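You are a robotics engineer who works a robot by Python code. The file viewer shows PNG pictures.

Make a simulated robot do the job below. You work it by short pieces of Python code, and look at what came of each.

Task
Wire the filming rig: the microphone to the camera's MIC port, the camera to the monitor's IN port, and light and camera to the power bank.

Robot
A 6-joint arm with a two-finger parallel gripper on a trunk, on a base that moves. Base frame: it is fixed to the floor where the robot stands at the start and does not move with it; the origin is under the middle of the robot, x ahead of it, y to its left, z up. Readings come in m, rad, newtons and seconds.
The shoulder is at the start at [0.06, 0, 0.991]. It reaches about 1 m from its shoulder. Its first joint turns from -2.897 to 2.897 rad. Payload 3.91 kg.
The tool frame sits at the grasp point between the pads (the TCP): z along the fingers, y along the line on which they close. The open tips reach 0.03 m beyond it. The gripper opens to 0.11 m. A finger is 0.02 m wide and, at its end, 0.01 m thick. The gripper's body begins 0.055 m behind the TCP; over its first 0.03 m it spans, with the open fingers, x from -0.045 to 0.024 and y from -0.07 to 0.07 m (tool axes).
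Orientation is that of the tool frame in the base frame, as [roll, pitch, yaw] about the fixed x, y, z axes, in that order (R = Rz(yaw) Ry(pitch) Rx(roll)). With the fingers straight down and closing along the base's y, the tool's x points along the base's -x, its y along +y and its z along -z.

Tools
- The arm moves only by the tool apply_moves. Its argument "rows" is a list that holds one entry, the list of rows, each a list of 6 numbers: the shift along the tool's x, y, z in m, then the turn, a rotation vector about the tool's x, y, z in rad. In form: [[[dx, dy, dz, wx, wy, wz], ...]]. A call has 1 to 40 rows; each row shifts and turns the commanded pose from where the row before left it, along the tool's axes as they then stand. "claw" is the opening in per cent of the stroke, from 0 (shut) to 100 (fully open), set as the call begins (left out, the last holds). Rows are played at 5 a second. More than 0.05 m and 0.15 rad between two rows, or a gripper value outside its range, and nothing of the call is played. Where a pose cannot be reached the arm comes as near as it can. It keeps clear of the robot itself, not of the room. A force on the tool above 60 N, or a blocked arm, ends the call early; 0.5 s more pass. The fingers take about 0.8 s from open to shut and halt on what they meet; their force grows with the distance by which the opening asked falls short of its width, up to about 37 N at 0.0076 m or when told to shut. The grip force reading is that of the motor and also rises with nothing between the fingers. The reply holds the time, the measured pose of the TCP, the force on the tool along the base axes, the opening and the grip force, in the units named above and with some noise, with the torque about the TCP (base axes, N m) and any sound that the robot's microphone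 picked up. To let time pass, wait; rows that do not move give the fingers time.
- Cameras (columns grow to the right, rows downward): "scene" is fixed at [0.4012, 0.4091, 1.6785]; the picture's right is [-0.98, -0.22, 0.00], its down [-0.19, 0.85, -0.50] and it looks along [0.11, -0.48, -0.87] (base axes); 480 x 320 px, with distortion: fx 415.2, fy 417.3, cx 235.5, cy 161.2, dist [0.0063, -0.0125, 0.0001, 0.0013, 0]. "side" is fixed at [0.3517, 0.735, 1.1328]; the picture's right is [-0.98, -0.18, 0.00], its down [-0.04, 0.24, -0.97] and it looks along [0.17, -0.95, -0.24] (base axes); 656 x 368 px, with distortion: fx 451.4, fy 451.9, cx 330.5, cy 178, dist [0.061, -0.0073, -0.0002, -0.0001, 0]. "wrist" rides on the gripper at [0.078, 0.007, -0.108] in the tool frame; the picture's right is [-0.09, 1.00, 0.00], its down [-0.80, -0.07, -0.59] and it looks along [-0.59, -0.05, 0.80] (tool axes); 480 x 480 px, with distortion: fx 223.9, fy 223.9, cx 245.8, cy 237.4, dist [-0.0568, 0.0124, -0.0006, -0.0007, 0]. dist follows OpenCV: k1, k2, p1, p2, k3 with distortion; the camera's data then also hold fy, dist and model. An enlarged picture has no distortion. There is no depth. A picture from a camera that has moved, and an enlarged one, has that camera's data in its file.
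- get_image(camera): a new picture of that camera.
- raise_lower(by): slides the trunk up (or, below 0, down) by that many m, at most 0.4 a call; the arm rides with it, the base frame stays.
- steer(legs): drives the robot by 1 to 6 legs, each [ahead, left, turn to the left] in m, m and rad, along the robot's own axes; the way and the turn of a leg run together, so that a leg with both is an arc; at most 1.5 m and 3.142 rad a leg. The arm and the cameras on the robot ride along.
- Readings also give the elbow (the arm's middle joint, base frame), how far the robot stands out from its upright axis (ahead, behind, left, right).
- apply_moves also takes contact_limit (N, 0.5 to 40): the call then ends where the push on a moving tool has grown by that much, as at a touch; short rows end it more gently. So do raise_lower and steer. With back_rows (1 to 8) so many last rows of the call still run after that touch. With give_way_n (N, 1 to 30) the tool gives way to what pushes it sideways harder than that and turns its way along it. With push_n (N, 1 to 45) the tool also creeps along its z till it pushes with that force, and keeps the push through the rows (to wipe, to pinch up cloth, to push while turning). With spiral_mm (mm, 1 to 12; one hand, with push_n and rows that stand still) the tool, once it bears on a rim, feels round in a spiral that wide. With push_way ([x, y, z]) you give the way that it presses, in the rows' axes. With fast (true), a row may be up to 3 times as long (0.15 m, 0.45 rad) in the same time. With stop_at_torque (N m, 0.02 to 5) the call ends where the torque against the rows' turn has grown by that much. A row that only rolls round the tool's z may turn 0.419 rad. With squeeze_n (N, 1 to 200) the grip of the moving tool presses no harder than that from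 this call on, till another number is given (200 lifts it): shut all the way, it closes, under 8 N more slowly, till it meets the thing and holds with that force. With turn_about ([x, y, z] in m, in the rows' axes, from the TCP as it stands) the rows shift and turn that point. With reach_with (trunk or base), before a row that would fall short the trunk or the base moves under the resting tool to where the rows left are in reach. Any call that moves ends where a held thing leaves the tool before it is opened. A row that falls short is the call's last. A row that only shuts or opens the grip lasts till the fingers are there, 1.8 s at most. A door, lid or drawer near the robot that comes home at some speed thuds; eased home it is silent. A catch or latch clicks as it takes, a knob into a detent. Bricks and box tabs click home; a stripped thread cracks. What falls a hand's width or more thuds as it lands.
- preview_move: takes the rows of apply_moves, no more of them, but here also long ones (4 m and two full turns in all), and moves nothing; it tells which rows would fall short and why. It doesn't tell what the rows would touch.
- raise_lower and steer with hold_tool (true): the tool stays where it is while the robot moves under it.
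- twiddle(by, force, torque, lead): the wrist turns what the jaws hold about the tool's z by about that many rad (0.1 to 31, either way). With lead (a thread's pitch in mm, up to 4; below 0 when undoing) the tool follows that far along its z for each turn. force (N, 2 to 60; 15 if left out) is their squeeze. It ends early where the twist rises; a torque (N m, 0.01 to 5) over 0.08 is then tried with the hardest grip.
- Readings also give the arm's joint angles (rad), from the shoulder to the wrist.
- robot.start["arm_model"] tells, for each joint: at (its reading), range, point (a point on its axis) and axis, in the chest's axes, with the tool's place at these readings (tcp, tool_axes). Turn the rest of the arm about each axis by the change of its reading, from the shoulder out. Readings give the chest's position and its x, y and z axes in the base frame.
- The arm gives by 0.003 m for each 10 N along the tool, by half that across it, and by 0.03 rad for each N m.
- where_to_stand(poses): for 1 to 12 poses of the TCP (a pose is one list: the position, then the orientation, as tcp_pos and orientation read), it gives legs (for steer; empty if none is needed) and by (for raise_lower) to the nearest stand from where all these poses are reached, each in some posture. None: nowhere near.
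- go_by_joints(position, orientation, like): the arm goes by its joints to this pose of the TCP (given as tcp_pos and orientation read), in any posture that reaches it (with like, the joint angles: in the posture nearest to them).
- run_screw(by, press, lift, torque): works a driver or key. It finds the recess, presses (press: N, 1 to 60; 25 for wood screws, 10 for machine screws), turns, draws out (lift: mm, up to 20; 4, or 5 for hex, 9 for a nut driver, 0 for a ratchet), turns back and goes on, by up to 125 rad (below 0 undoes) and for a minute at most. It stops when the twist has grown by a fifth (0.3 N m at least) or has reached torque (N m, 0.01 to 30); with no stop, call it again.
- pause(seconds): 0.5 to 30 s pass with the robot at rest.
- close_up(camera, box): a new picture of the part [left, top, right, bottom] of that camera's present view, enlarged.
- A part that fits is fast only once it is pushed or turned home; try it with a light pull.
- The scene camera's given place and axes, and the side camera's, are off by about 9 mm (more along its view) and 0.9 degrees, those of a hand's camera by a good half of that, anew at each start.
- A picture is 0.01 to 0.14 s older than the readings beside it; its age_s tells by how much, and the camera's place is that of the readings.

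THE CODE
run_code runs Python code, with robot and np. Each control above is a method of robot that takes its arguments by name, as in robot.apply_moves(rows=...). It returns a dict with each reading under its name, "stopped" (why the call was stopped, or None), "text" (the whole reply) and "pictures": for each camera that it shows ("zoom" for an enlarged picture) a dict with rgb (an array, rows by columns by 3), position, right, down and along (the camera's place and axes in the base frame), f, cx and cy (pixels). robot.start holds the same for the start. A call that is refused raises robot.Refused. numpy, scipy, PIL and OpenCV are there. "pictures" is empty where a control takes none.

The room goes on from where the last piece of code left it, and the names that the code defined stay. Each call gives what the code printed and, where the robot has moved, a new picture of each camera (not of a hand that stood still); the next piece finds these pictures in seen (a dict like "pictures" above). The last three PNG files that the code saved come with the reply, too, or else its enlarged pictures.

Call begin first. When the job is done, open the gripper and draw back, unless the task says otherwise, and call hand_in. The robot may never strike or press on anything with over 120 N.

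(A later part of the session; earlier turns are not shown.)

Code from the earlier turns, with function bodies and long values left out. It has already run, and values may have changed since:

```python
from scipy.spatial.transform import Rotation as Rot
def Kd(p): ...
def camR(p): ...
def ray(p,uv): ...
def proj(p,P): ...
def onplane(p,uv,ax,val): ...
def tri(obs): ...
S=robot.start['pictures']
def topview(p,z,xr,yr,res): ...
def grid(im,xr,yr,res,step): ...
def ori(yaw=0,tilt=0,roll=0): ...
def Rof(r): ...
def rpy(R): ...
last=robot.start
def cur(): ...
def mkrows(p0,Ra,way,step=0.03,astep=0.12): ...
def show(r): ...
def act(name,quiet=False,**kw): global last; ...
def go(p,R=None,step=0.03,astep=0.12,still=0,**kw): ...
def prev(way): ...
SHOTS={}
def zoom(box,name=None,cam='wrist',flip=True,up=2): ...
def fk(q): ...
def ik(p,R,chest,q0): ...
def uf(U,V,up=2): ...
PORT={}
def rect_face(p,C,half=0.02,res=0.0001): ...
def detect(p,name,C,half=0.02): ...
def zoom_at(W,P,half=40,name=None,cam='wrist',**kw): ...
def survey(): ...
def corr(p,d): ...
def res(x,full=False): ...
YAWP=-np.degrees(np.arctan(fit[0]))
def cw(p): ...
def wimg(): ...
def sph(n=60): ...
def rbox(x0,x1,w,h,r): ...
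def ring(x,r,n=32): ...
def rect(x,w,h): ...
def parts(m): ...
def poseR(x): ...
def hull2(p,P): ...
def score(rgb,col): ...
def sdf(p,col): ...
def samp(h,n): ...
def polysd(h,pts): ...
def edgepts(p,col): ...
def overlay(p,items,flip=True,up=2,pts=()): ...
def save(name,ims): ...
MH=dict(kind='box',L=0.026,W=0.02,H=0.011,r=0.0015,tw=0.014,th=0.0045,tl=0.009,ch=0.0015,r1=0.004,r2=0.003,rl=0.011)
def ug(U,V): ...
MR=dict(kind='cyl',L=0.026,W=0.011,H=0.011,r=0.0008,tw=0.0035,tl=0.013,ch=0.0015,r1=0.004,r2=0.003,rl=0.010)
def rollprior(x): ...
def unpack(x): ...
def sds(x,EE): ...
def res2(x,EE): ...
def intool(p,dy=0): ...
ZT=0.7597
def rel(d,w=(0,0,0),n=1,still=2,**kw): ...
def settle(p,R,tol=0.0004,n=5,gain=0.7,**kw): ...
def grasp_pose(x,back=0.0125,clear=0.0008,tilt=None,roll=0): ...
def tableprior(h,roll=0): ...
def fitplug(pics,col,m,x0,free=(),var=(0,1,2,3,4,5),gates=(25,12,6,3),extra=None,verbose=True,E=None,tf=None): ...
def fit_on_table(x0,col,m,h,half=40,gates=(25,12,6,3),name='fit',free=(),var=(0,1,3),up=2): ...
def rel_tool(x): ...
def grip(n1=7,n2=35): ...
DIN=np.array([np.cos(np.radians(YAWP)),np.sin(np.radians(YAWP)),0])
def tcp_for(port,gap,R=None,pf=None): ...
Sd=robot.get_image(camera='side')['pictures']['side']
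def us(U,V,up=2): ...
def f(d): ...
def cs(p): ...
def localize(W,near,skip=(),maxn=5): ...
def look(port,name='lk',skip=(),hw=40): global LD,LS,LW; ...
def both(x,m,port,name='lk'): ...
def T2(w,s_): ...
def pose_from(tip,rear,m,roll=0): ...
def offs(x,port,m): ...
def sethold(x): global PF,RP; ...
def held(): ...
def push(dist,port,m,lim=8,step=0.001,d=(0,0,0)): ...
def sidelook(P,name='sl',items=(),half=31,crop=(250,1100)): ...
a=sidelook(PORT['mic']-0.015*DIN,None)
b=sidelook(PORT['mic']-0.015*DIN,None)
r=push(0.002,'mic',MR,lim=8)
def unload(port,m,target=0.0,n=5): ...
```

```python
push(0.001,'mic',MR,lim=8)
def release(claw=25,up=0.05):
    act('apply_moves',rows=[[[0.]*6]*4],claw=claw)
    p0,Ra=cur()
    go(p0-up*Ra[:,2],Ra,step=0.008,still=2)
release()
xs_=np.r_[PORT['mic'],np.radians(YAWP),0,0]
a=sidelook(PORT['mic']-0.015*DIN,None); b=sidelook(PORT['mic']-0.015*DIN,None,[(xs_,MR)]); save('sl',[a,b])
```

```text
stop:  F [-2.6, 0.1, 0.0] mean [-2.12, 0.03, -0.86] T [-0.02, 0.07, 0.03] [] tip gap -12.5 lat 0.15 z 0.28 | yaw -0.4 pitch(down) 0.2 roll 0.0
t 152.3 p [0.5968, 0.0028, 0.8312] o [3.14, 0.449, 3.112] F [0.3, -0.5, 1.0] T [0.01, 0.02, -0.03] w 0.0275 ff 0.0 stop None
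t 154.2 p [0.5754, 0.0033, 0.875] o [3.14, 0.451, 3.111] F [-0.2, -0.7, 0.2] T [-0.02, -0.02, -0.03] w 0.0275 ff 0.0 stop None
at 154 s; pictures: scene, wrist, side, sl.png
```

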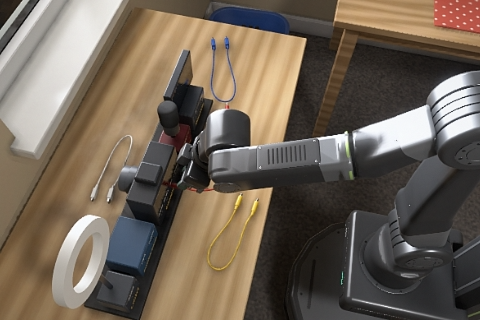

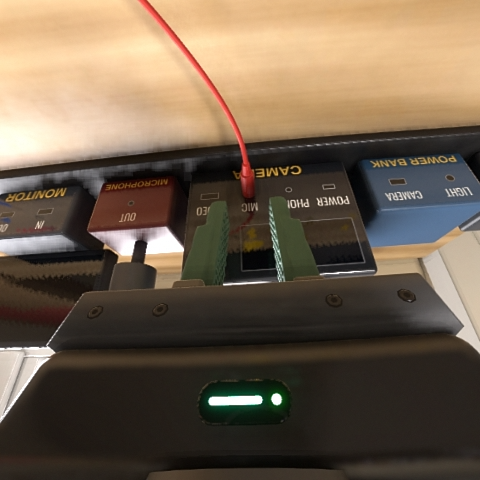

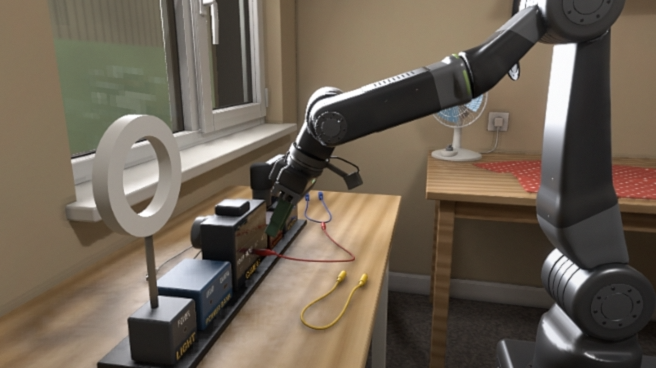

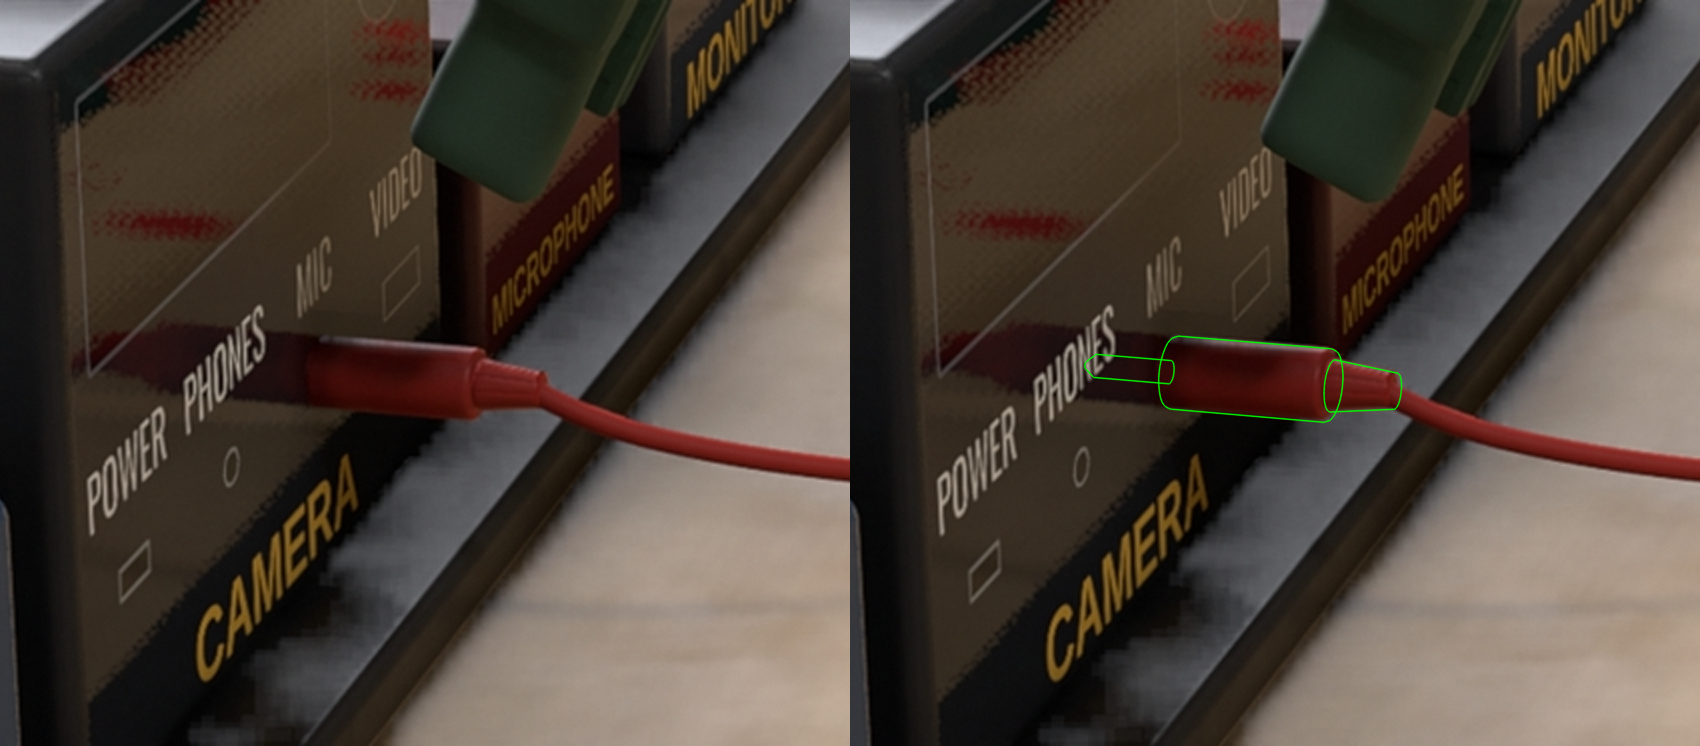

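```python
go([0.53,-0.1,0.89],ori(0,15))
go([0.53,-0.25,0.86],ori(-30,0),still=3)
W=wimg()
print(onplane(S['scene'],(229,108),2,ZT+0.005))
```

```text
t 155.5 p [0.5322, -0.0983, 0.8924] o [3.137, 0.254, -3.138] F [0.1, -0.2, 0.3] T [-0.01, 0.02, 0.01] w 0.0275 ff 0.1 stop None
t 157.8 p [0.5291, -0.2524, 0.8575] o [-3.138, 0.005, 2.615] F [0.0, -0.3, 1.0] T [0.02, 0.03, -0.03] w 0.0275 ff 0.2 stop None
[ 0.5702 -0.2606  0.7647]
at 158 s; pictures: scene, wrist, side
```

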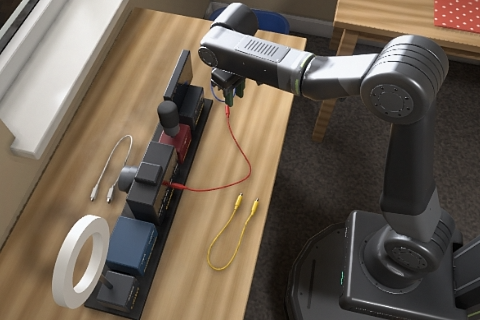

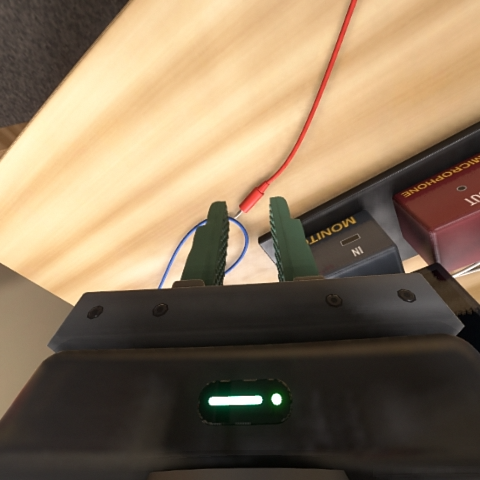

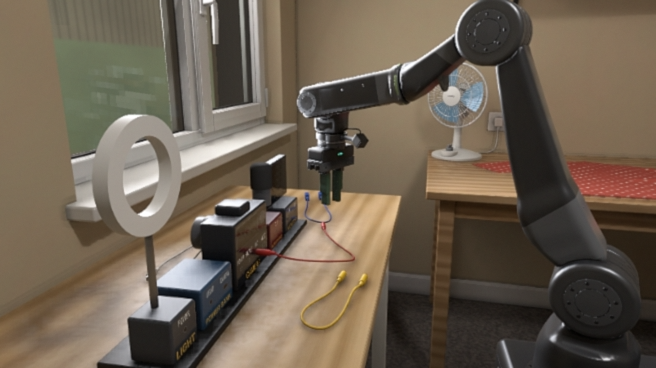

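```python
def init_from(W,front,rear,h,roll=0):
    a=onplane(cw(W),front,2,ZT+h); b=onplane(cw(W),rear,2,ZT+h); d=a-b
    return np.r_[a,np.arctan2(d[1],d[0]),0,roll]
x=init_from(W,(243,208),(267,185),0.0055); print(x)
xB,mm,p=fit_on_table(x,'red',MR,0.0055,var=(0,1,3,4))
```

```text
[ 0.5521 -0.2734  0.7652 -1.3596  0.      0.    ]
pos [ 0.5528 -0.2747  0.7652] ypr [-76.7  -6.8   0. ] n [208] med 0.28 {}
at 158 s; pictures: fit.png
```

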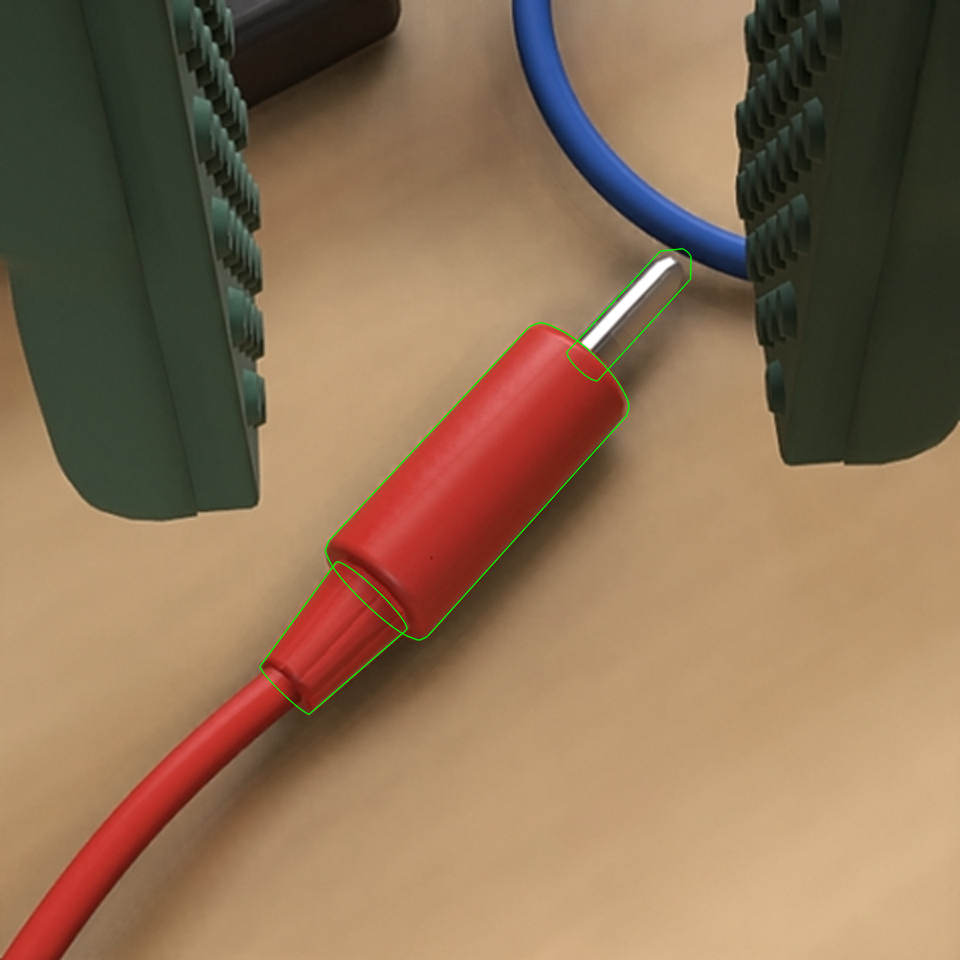

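```python
m0=cw(SHOTS['m0'])
print(onplane(m0,uf(50,325),0,0.617),onplane(m0,uf(850,275),0,0.615))
sc=S['scene']
CL=[((247,94),[0.511,-0.335,0.765]),((261,98),[0.471,-0.331,0.765]),((213,44),[0.6438,-0.485,0.770]),((226,43),[0.606,-0.4985,0.770])]
Sc=robot.get_image(camera='scene')['pictures']['scene']
a=sidelook(xB[:3],None,[(np.r_[xB[:4],0,0],MR)]); save('sl',[a])
p=zoom([120,30,300,200],'sc',cam='scene')
```

```text
[ 0.617  -0.1761  0.8313] [ 0.615  -0.2724  0.8317]
at 158 s; pictures: sl.png, sc.png
```

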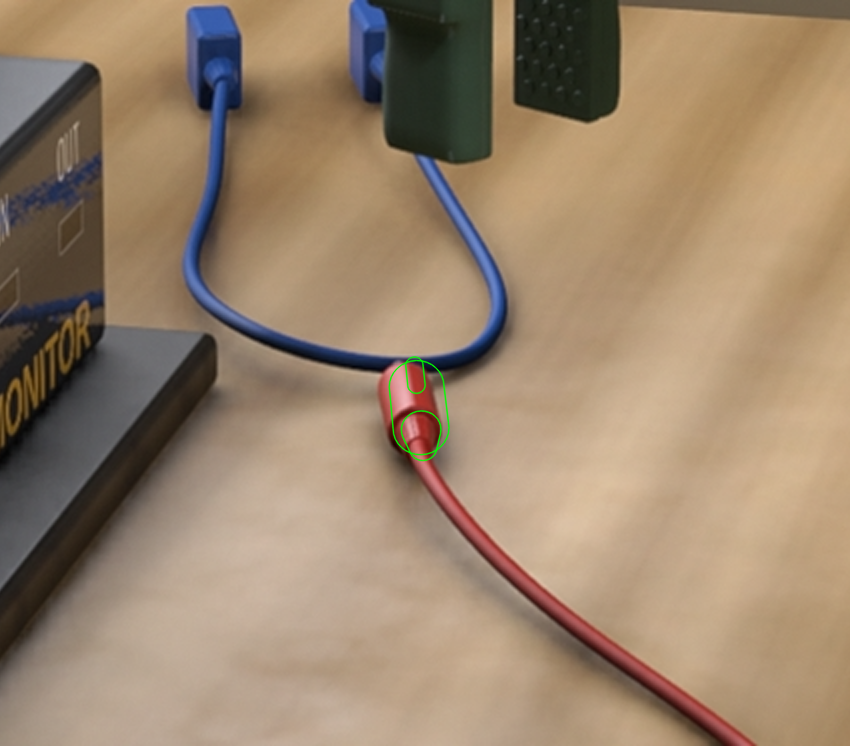

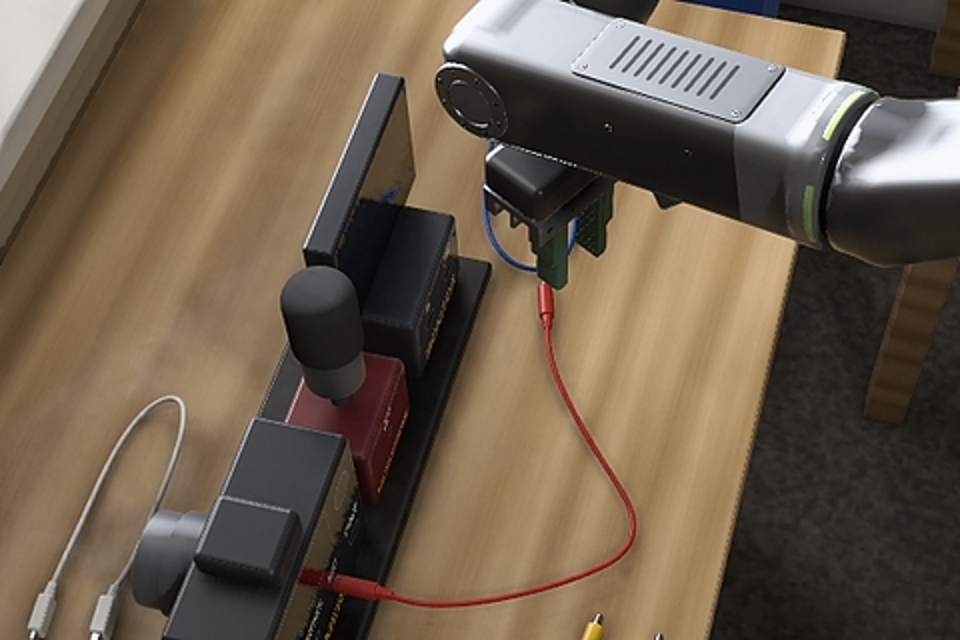

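```python
def hover(x,claw,h=0.02,**kw):
    pg,Rg=grasp_pose(x,**kw)
    go(pg+[0,0,0.06],Rg,claw=claw)
    go(pg+[0,0,h],Rg,step=0.01,still=3,contact_limit=6)
def descend(x,**kw):
    pg,Rg=grasp_pose(x,**kw)
    r=go(pg+[0,0,0.003],Rg,step=0.003,still=2,contact_limit=4)
    if r['stopped']: return False
    settle(pg+[0,0,0.0002],Rg,tol=0.0006,n=4); show(last); return True
xB[4]=0; xg=xB.copy(); xg[3]=np.radians(-74)
hover(xg,24)
xB2,mm,p=fit_on_table(xB,'red',MR,0.0055,up=1,name='f1')
xg[:3]=(xB2[:3]+xB[:3])/2
if descend(xg):
    xB3,mm,p=fit_on_table(xB2,'red',MR,0.0055,up=1,name='f2'); rel_tool(xB3)
```

```text
t 159.8 p [0.5461, -0.2496, 0.8535] o [-3.142, 0.434, 1.856] F [-0.3, 0.0, 0.5] T [-0.04, 0.03, 0.01] w 0.0266 ff 0.0 stop None
t 162.2 p [0.5463, -0.2519, 0.8126] o [-3.14, 0.435, 1.851] F [0.5, -1.4, 0.6] T [0.0, 0.0, 0.0] w 0.0266 ff 0.0 stop None
pos [ 0.5548 -0.2744  0.7652] ypr [-73.7   0.    0. ] n [286] med 0.73 {}
t 164.0 p [0.5472, -0.2486, 0.7938] o [-3.14, 0.435, 1.851] F [-0.1, 0.4, 0.0] T [-0.01, 0.02, 0.03] w 0.0266 ff 0.0 stop None
settled 3 err mm [ 0.  -0.5  0.1] deg [-0.08 -0.06  0.18]
t 168.0 p [0.5469, -0.2508, 0.792] o [3.141, 0.438, 1.853] F [1.7, -0.8, 2.5] T [-0.03, -0.02, 0.01] w 0.0263 ff 0.2 stop None
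pos [ 0.5546 -0.2753  0.7652] ypr [-74.5   0.    0. ] n [264] med 0.8 {}
plug in tool [-11.9   0.5  35.2] axis [-0.906 -0.011  0.424] tilt 25.1
at 168 s; pictures: scene, wrist, side, f1.png, f2.png
```

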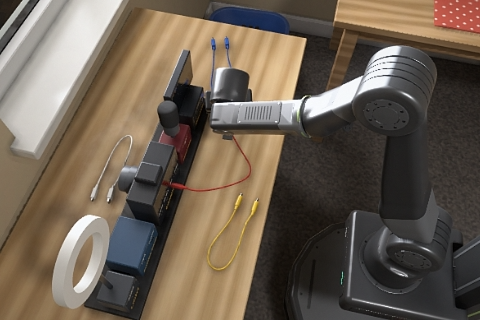

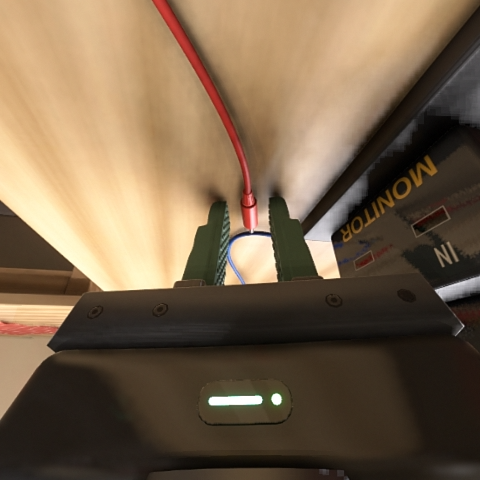

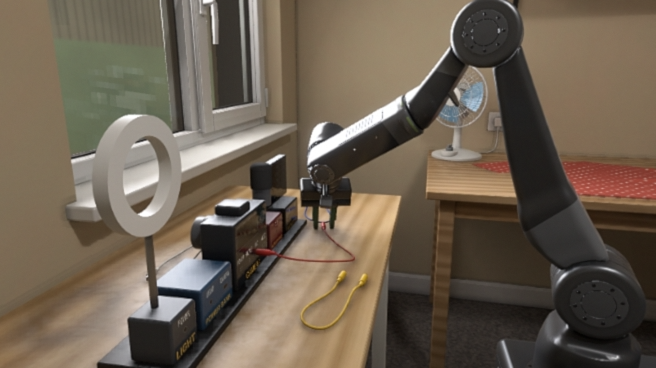

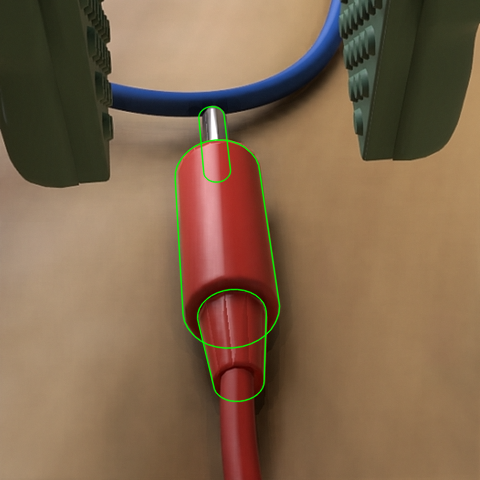

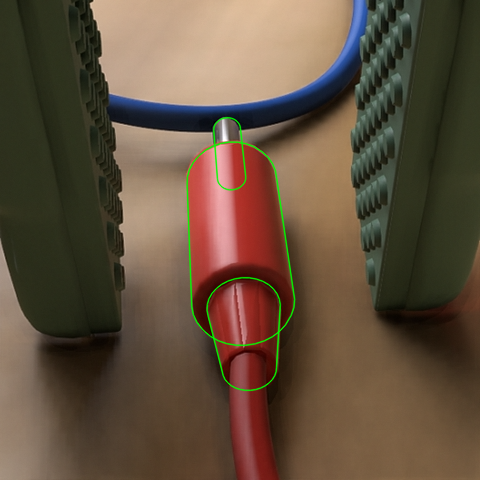

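```python
rel([0,0,0.0008],still=2)
grip()
rel([-0.005,0.003,0.045],n=6,still=1)
PF=np.array([-0.0112,0,0.0345]); RP=ori(0,25.3).T
go([0.54,-0.19,0.845],ori(-35,25),step=0.012,astep=0.1)
RI=ori(YAWP,25.3)
go(tcp_for('mout',0.05)+[0,0,0.003],RI,step=0.012,astep=0.1)
pt=tcp_for('mout',0.022)
go(pt,RI,step=0.008,still=2); settle(pt,RI,tol=0.0008,n=3)
look('mout',skip=('mic',)); x=held(); offs(x,'mout',MR); both(x,MR,'mout')
```

```text
t 168.7 p [0.5468, -0.2495, 0.7912] o [3.141, 0.438, 1.853] F [0.6, 0.0, -0.3] T [0.03, 0.0, 0.02] w 0.0266 ff 0.1 stop None
t 170.9 p [0.5461, -0.2516, 0.7922] o [3.14, 0.436, 1.852] F [0.2, 0.7, 0.4] T [0.03, 0.0, -0.03] w 0.0096 ff 15.6 stop None
t 171.9 p [0.5463, -0.2516, 0.7921] o [3.141, 0.436, 1.852] F [-0.3, 0.3, 0.5] T [-0.01, 0.0, 0.02] w 0.0092 ff 37.2 stop None
t 173.5 p [0.5419, -0.2468, 0.8362] o [3.14, 0.434, 1.852] F [0.2, 0.0, -1.0] T [-0.03, -0.04, 0.0] w 0.0092 ff 36.3 stop None
t 175.5 p [0.5398, -0.1913, 0.8444] o [-3.139, 0.443, 2.528] F [0.9, -0.3, 0.4] T [-0.01, -0.02, 0.02] w 0.0092 ff 36.4 stop None
t 177.9 p [0.5437, -0.1079, 0.8345] o [3.138, 0.445, 3.113] F [-0.6, -0.2, -1.0] T [0.01, -0.02, -0.02] w 0.0092 ff 36.8 stop None
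t 179.3 p [0.5723, -0.1088, 0.8306] o [3.138, 0.436, 3.118] F [0.9, -1.0, -0.2] T [0.01, 0.01, 0.0] w 0.0092 ff 36.8 stop None
settled 0 err mm [ 0.2  0.2 -0.4] deg [0.19 0.31 0.21]
loc ['mout', 'video', 'mon_in', 'mon_out', 'phones'] [ 0.6 -0.  -1.   0.1  1.3 -0.3] res 0.6
tip gap 8.4 lat 0.46 z -0.62 | yaw 0.2 pitch(down) 0.3 roll 0.2
at 179 s; pictures: scene, wrist, side, lk.png
```

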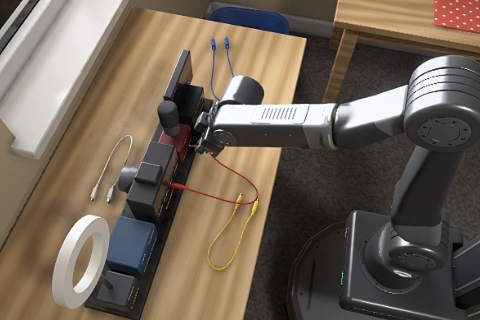

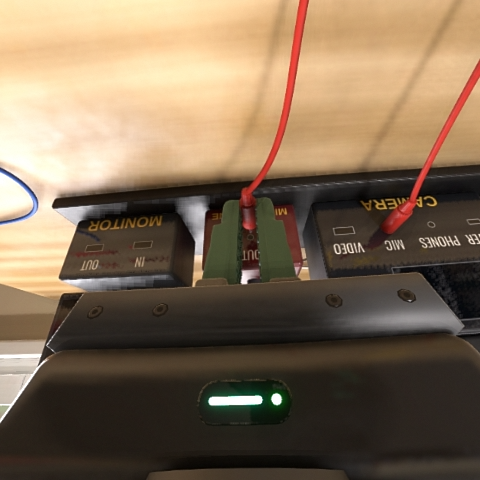

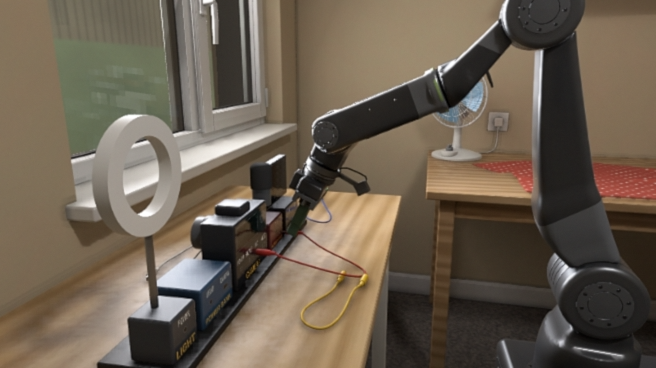

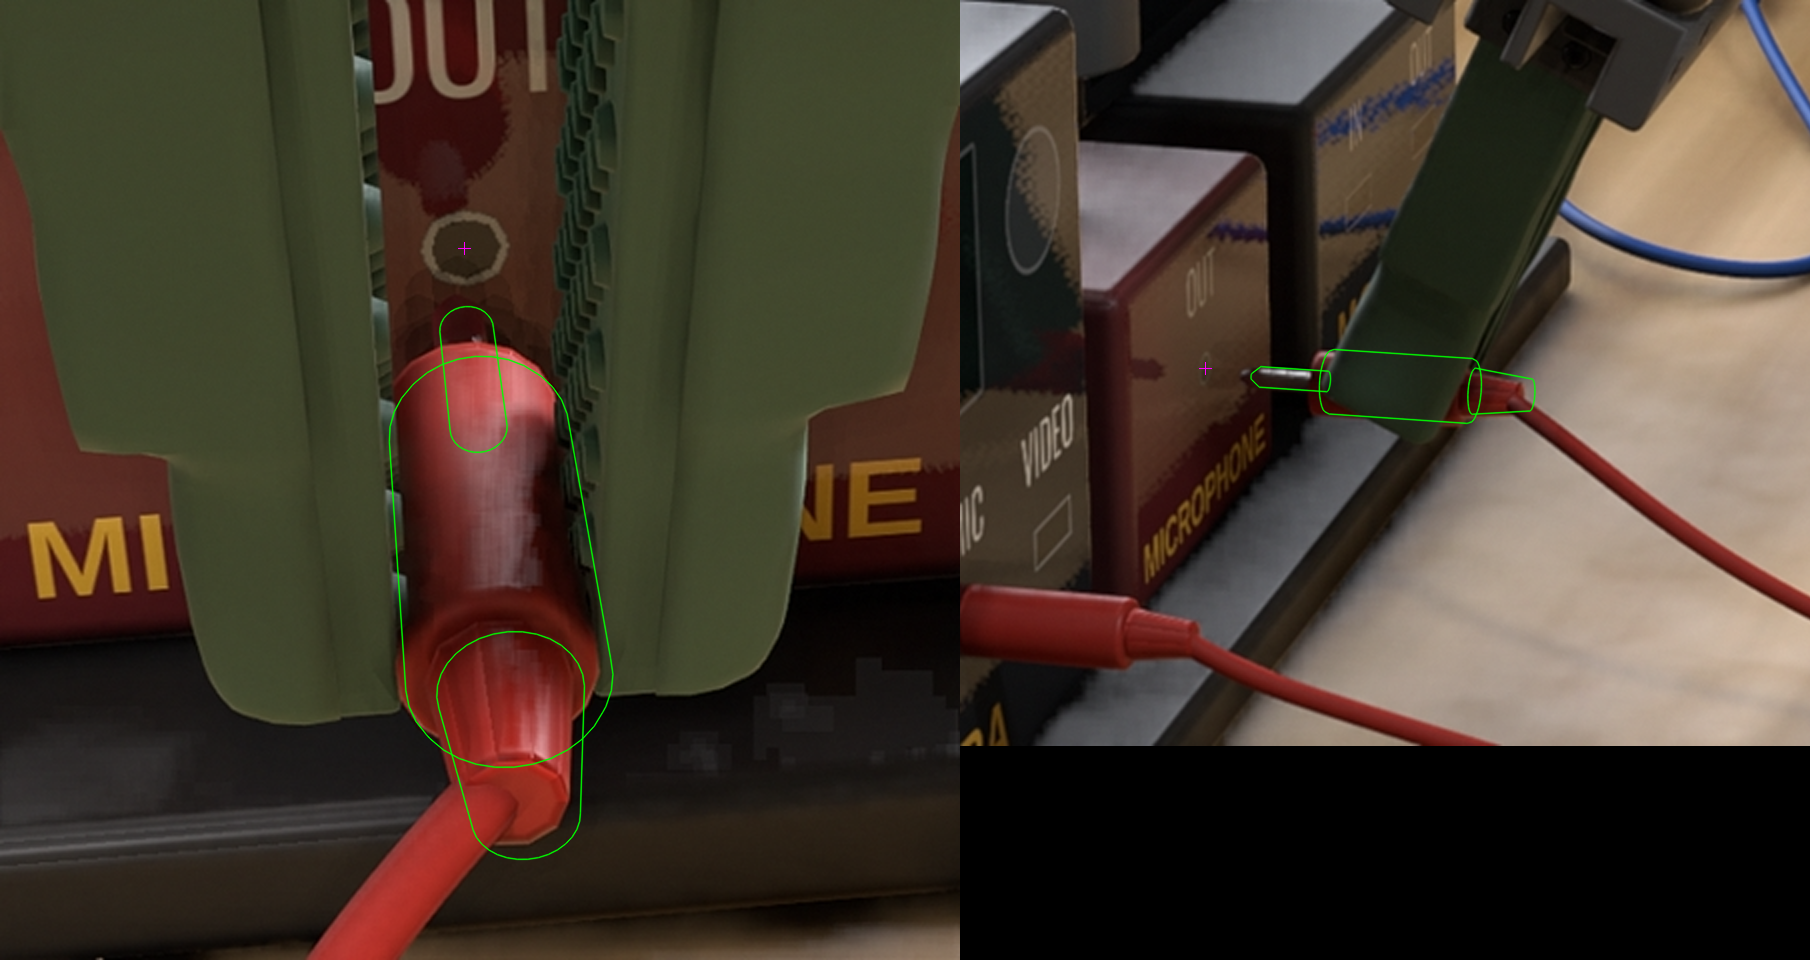

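```python
MR['tl']=0.013
t=T2((462,310),(1241,376)); r_=T2((512,802),(1522,394)); print(t,r_)
x=pose_from(t[0],r_[0],MR); offs(x,'mout',MR); sethold(x)
def lineup(port,m,gap=0.002,tol=0.0005,keep_roll=True):
    global RI
    x=held(); Rt=poseR(np.r_[0,0,0,np.radians(YAWP),0,x[5] if keep_roll else np.round(x[5]/np.pi)*np.pi])
    RI=Rt@RP.T
    pt=tcp_for(port,m['tl']+gap)
    go(pt,RI,step=0.003,still=2,quiet=True); settle(pt,RI,tol=tol); offs(held(),port,m)
def insert(port,m,maxF=14,n=12):
    snap=False
    for i in range(n):
        F=np.array(last.get('mean force',[0,0,0])); lat=F-(F@DIN)*DIN
        lat=np.where(np.abs(lat)>1.0,lat,0)
        r=push(0.0025,port,m,lim=7,d=np.clip(lat*0.00015,-0.0005,0.0005))
        snap|=('snap' in r['text'] or 'snap' in last['text'])
        if -np.array(last['mean force'])@DIN>maxF: break
        x=held(); depth=(x[:3]+poseR(x)[:,0]*m['tl']-PORT[port])@DIN
        if depth<0.002 and -np.array(last['mean force'])@DIN>6: print('blocked at rim'); break
    print('snap',snap)
lineup('mout',MR)
insert('mout',MR,maxF=12)
sidelook(PORT['mout']-0.015*DIN);
```

```text
(array([ 0.6123, -0.1095,  0.8037]), array([0.0001, 0.0001])) (array([ 0.5623, -0.1079,  0.8044]), array([0.0001, 0.0001]))
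len 0.05007789919055664
tip gap 6.6 lat 0.54 z -0.89 | yaw -0.4 pitch(down) 0.7 roll 0.0
PF [-13.2191   0.2015  35.6329] axis [-0.9008 -0.0099  0.4341]
settled 4 err mm [-0.8  0.4 -0.8] deg [ 0.   -0.34  0.22]
tip gap 2.6 lat 0.54 z -0.52 | yaw 0.2 pitch(down) -0.3 roll 0.0
stop:  F [0.1, 0.3, -0.3] mean [-0.07, 0.19, -0.4] T [0.0, 0.0, 0.01] [] tip gap 0.6 lat 0.03 z 0.68 | yaw 0.2 pitch(down) -0.3 roll 0.1
stop:  F [-0.5, -1.0, 0.3] mean [-0.43, -0.84, 1.06] T [-0.03, 0.0, -0.07] [] tip gap -3.0 lat -0.60 z -0.84 | yaw 0.1 pitch(down) -0.5 roll 0.0
stop:  F [-2.5, -2.6, -0.6] mean [-2.75, -2.55, -0.27] T [-0.07, 0.11, -0.09] [] tip gap -3.4 lat -0.39 z -1.73 | yaw -0.1 pitch(down) -0.1 roll -0.0
stop:  F [-3.1, -1.7, 0.9] mean [-2.85, -0.83, 1.15] T [0.01, 0.04, -0.05] [] tip gap -7.2 lat 0.23 z -0.24 | yaw 0.0 pitch(down) -0.2 roll -0.0
stop:  F [-4.7, -0.5, 2.3] mean [-4.43, -0.9, 1.85] T [-0.01, 0.08, -0.04] [] tip gap -7.7 lat -1.26 z -1.23 | yaw 0.0 pitch(down) -0.1 roll -0.0
stop:  F [-7.3, -1.3, 0.3] mean [-7.75, -1.38, 0.44] T [-0.06, 0.17, -0.08] [] tip gap -8.8 lat 0.34 z -0.53 | yaw -0.1 pitch(down) 0.2 roll 0.1
stop:  F [-7.6, 0.5, 0.3] mean [-7.88, 0.33, 0.05] T [-0.02, 0.21, -0.01] [] tip gap -12.1 lat -0.36 z -0.37 | yaw 0.0 pitch(down) 0.3 roll 0.1
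stop:  F [-10.1, 0.5, -0.2] mean [-9.47, 1.14, -0.46] T [0.01, 0.24, 0.07] ['heard: snap'] tip gap -14.1 lat -1.41 z -0.95 | yaw 0.0 pitch(down) 0.4 roll 0.1
stop: stopped in row 3: the force on F [-5.3, 0.4, 1.9] mean [-4.83, 1.45, 1.12] T [0.08, 0.18, 0.01] [] tip gap -14.1 lat -1.40 z -0.97 | yaw 0.0 pitch(down) 0.6 roll 0.2
stop:  F [-10.6, 1.1, 0.0] mean [-9.61, 1.06, -0.05] T [0.07, 0.29, 0.02] [] tip gap -14.1 lat -1.43 z -0.75 | yaw -0.0 pitch(down) 0.4 roll -0.0
stop:  F [-17.1, -0.7, -0.1] mean [-15.55, 0.06, 0.19] T [-0.03, 0.45, -0.02] [] tip gap -14.2 lat -1.36 z -0.87 | yaw -0.1 pitch(down) 0.9 roll -0.1
snap True
at 201 s; pictures: scene, wrist, side, sl.png
```

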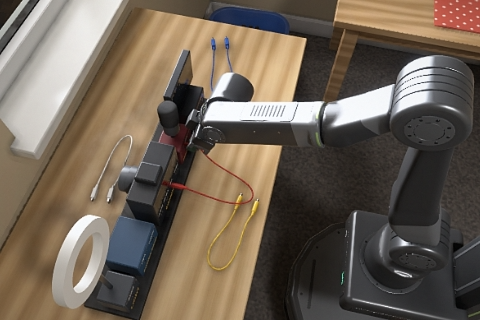

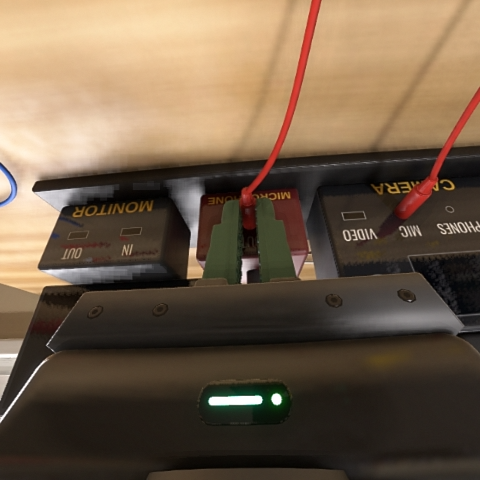

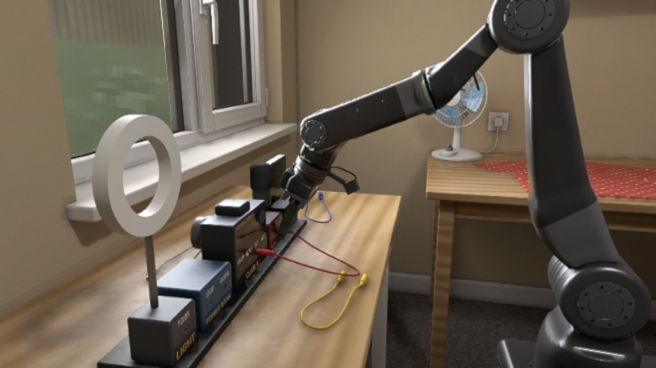

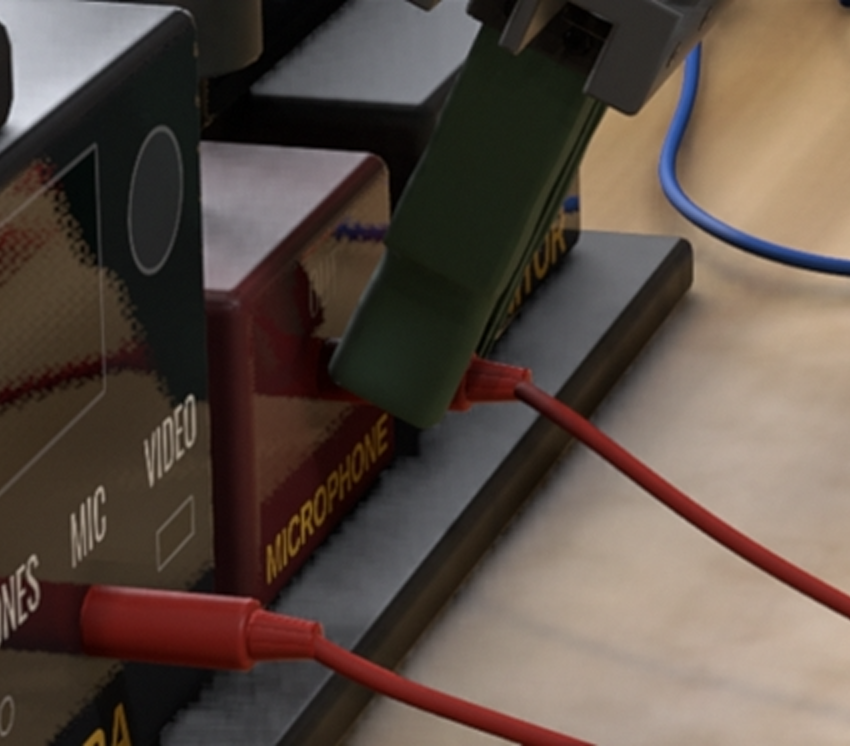

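```python
unload('mout',MR,-1.0)
release()
def seat(port,m,roll=0): return (np.r_[PORT[port],np.radians(YAWP),0,roll],m)
b=sidelook(PORT['mout']-0.015*DIN,'sl',[seat('mout',MR)])
go([0.50,-0.06,0.90],ori(0,0),still=2)
```

```text
stop:  F [-13.0, 0.2, 1.9] mean [-12.7, 0.69, 1.63] T [0.02, 0.3, -0.06] [] tip gap -14.2 lat -1.20 z -0.73 | yaw 0.1 pitch(down) 0.5 roll 0.1
stop:  F [-4.1, 0.2, -0.5] mean [-4.7, -0.23, 0.09] T [0.0, 0.18, -0.06] [] tip gap -14.2 lat -1.15 z -0.69 | yaw 0.1 pitch(down) 0.2 roll -0.0
stop:  F [-1.1, -0.5, -0.4] mean [-1.79, 0.52, -0.18] T [0.01, 0.11, 0.01] [] tip gap -14.1 lat -1.17 z -0.75 | yaw 0.2 pitch(down) 0.1 roll -0.0
t 206.1 p [0.5926, -0.1111, 0.8301] o [3.139, 0.447, 3.126] F [-0.1, -0.5, -0.8] T [-0.01, -0.01, 0.0] w 0.0275 ff 0.2 stop None
t 208.2 p [0.571, -0.11, 0.875] o [3.139, 0.447, 3.128] F [-0.1, 0.1, 0.0] T [-0.02, 0.02, -0.02] w 0.0275 ff 0.1 stop None
t 209.6 p [0.4992, -0.0596, 0.9007] o [-3.14, 0.002, 3.138] F [-0.8, 0.1, -0.1] T [0.02, -0.03, 0.0] w 0.0275 ff 0.0 stop None
at 210 s; pictures: scene, wrist, side, sl.png
```

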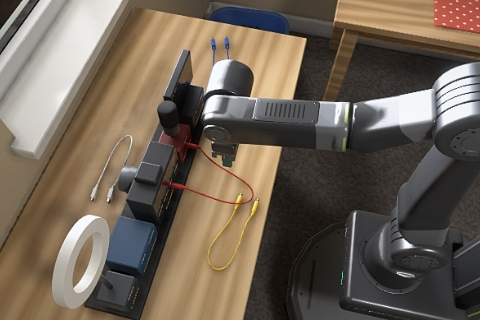

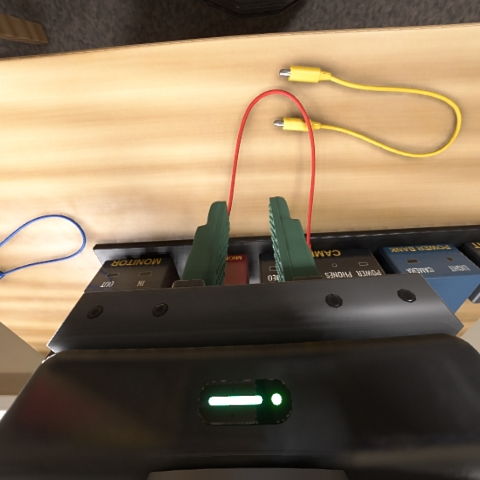

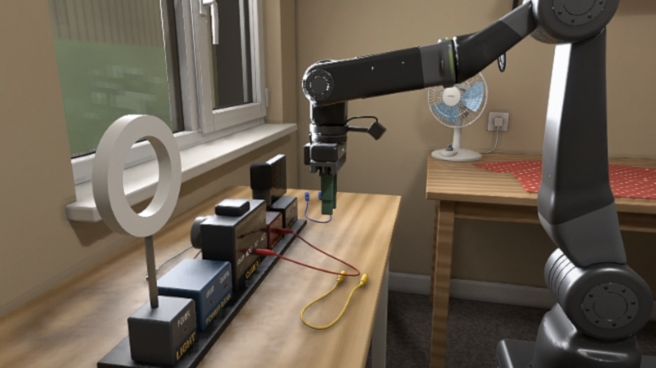

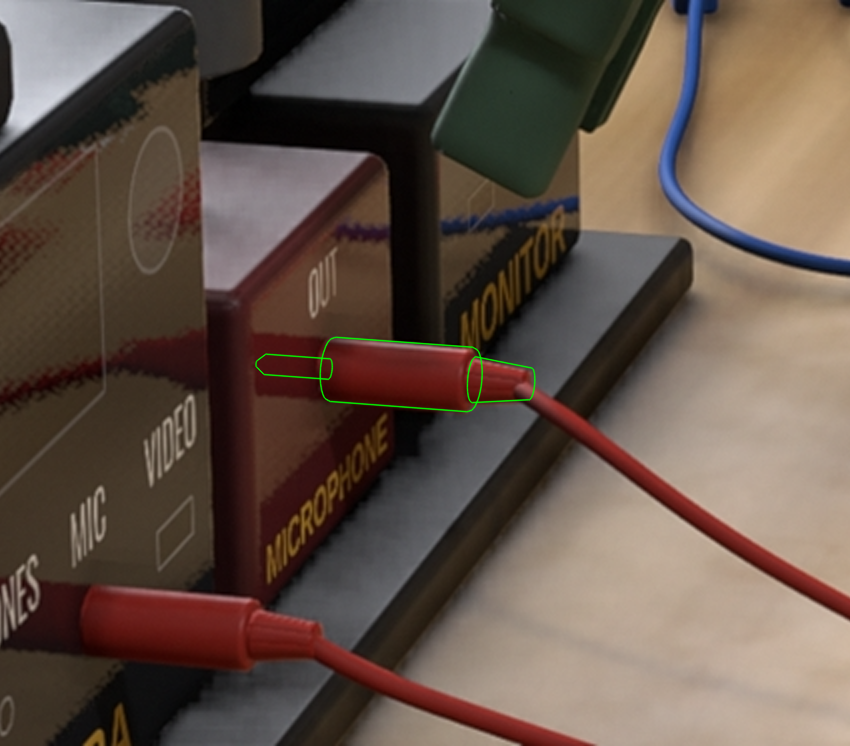

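```python
xB=np.array([0.610,-0.5103,ZT+0.0105,np.radians(-69.8),0,np.pi/2])
pg,Rg=grasp_pose(xB,tilt=0,clear=0.011)
def dirs(x): 
    d=np.array([np.cos(x[3]),np.sin(x[3]),0]); return d,np.array([-d[1],d[0],0])
d,l=dirs(xB)
def rolled(p,R,piv,d,ang):
    Q=Rot.from_rotvec(d*np.radians(ang)).as_matrix(); return piv+Q@(p-piv),Q@R
piv=np.r_[xB[:2],ZT]-0.00525*l
prev([(pg+[0,0,0.06],Rg),(pg,Rg)]+[rolled(pg,Rg,piv,d,a) for a in (25,52)])
print(rolled(pg,Rg,piv,d,52))
go([0.54,-0.38,0.89],ori(-30,0))
hover(xB,25,h=0.022,tilt=0,clear=0.011); print(last['joint angles'])
xB,mm,p=fit_on_table(xB,'blue',MH,0.0105,up=1)
```

```text
every row is in reach
(array([ 0.5735, -0.5104,  0.7891]), array([[-0.3453,  0.5778,  0.7395],
       [ 0.9385,  0.2126,  0.2721],
       [-0.    ,  0.788 , -0.6157]]))
t 212.9 p [0.5429, -0.379, 0.8904] o [3.136, -0.003, 2.623] F [-0.3, 0.0, -0.2] T [-0.01, 0.0, 0.01] w 0.0275 ff 0.1 stop None
t 214.7 p [0.6028, -0.4999, 0.8616] o [-3.141, 0.007, 1.919] F [0.1, 1.3, -0.1] T [-0.04, 0.0, -0.01] w 0.0275 ff 0.1 stop None
t 217.0 p [0.6056, -0.497, 0.8227] o [-3.141, -0.003, 1.921] F [-0.1, 0.1, 0.6] T [0.01, -0.04, -0.01] w 0.0275 ff 0.1 stop None
[0.653, 1.148, 0.0, 0.243, 0.002, 1.752, 0.569]
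pos [ 0.6096 -0.5109  0.7702] ypr [-69.1   0.   90. ] n [314] med 0.4 {}
at 217 s; pictures: scene, wrist, side, fit.png
```

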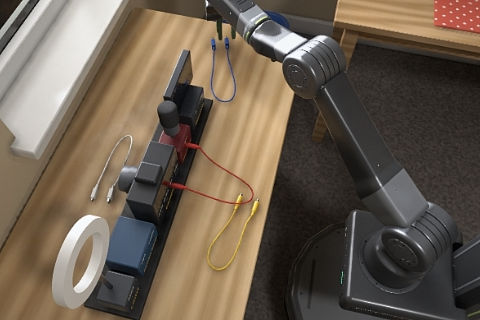

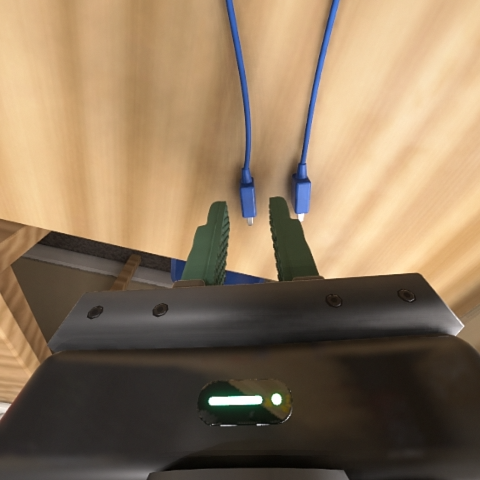

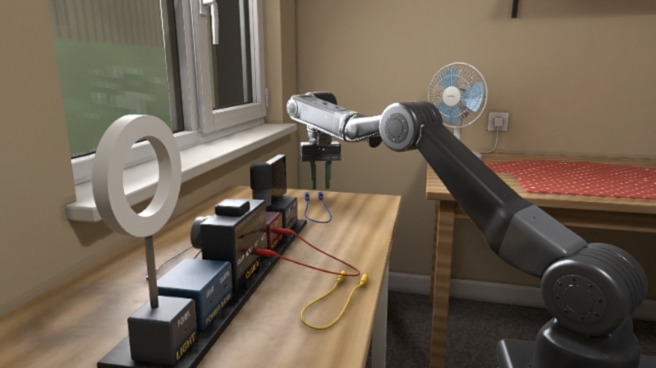

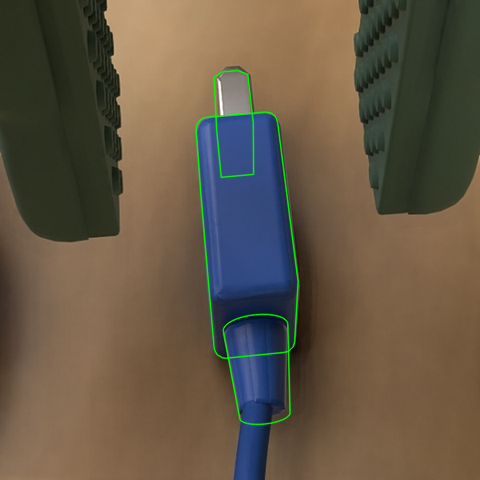

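```python
MH['tl']=0.0097
xB[3]=np.radians(-69.6)
descend(xB,tilt=0,clear=0.0105)
grip(7,25)
d,l=dirs(xB); p0,Ra=cur()
piv=np.r_[p0[:2],ZT]-0.00525*l
def path(way,step=0.01,astep=0.08,still=2,**kw):
    p0,Ra=cur(); rows=mkrows(p0,Ra,way,step,astep)+[[0.]*6]*still
    return act('apply_moves',rows=[rows],**kw)
up=np.array([0,0,0.005])
way=[(p0+up,Ra)]+[(a+up,b) for a,b in (rolled(p0,Ra,piv,d,g) for g in (10,20,30,40,50))]
path(way,contact_limit=6); print(last['joint angles'])
a=sidelook([0.6,-0.44,0.78],'sl',half=45,crop=(0,1312))
```

```text
t 219.0 p [0.6053, -0.501, 0.8031] o [3.135, 0.002, 1.928] F [0.4, -0.2, 0.0] T [-0.02, -0.03, -0.01] w 0.0275 ff 0.0 stop None
settled 3 err mm [ 0.4 -0.8  0.2] deg [ 0.22 -0.26  0.07]
t 222.6 p [0.6056, -0.5, 0.8006] o [3.136, -0.002, 1.928] F [0.6, -0.6, -0.9] T [-0.03, -0.01, 0.02] w 0.0275 ff 0.0 stop None
t 224.8 p [0.6051, -0.5001, 0.8006] o [3.141, 0.001, 1.929] F [0.6, -0.2, 0.6] T [0.02, -0.03, -0.03] w 0.01 ff 14.9 stop None
t 226.0 p [0.6043, -0.4988, 0.8007] o [3.137, 0.004, 1.928] F [-0.3, -0.2, 1.0] T [0.01, 0.01, 0.01] w 0.0098 ff 22.2 stop None
t 230.1 p [0.5746, -0.5107, 0.796] o [2.267, -0.002, 1.923] F [-0.4, 0.5, 0.0] T [0.02, 0.01, -0.01] w 0.0098 ff 21.5 stop None
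[0.932, 0.97, 0.0, 0.733, 0.881, 1.267, 0.08]
at 230 s; pictures: scene, wrist, side, sl.png
```

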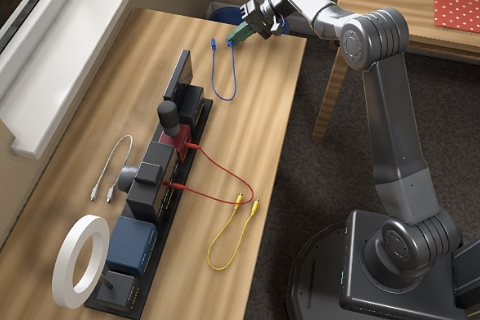

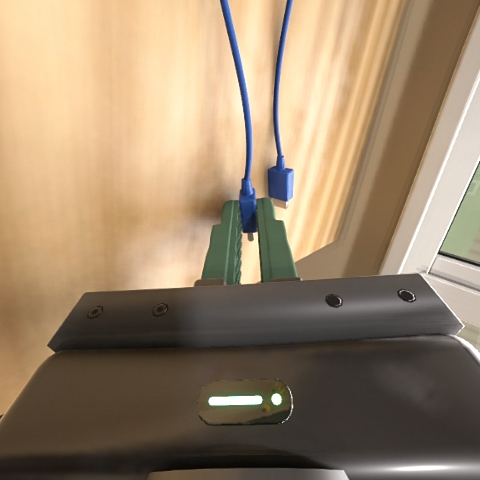

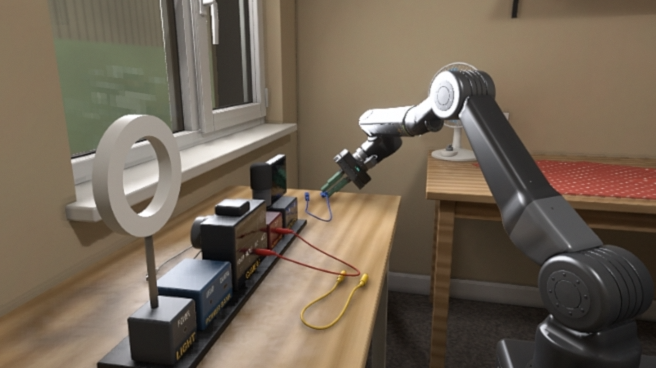

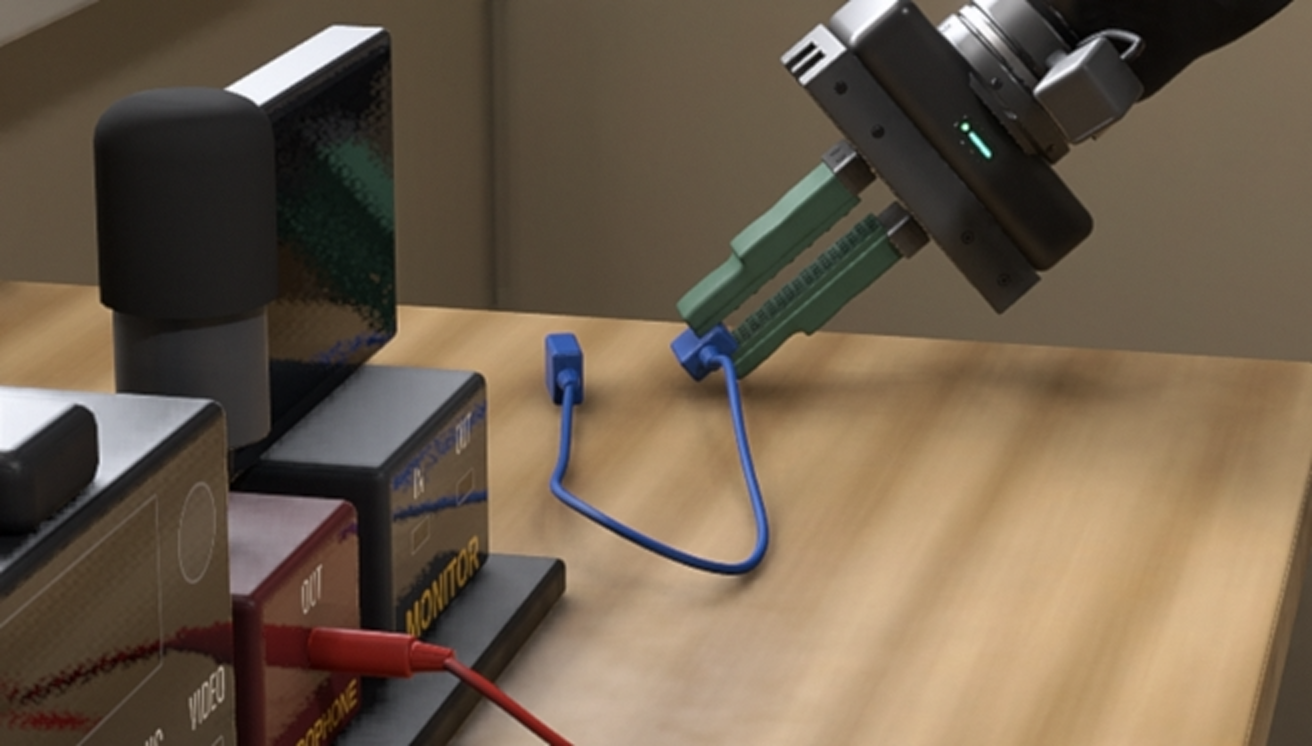

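```python
p1,R1=rolled(p0,Ra,piv,d,54)
go(p1+[0,0,0.003],R1,step=0.002,astep=0.04,still=2,contact_limit=3)
act('apply_moves',rows=[[[0.]*6]*5],claw=15)
a=sidelook([0.6,-0.49,0.775],None,half=31,crop=(300,1000))
W=wimg(); pz=cw(zoom_at(cw(W),cur()[0]+cur()[1]@[0,0,0.03],40))
save('sl',[a,pz['rgb'][::-1,::-1]])
```

```text
t 231.8 p [0.5714, -0.5111, 0.7913] o [2.197, 0.004, 1.923] F [-0.1, 0.0, 0.0] T [0.0, -0.01, -0.01] w 0.0098 ff 22.3 stop None
t 233.3 p [0.5726, -0.5112, 0.793] o [2.192, 0.004, 1.921] F [2.8, 0.8, 4.6] T [0.03, -0.15, -0.04] w 0.0162 ff 0.1 stop None
at 233 s; pictures: scene, wrist, side, sl.png
```

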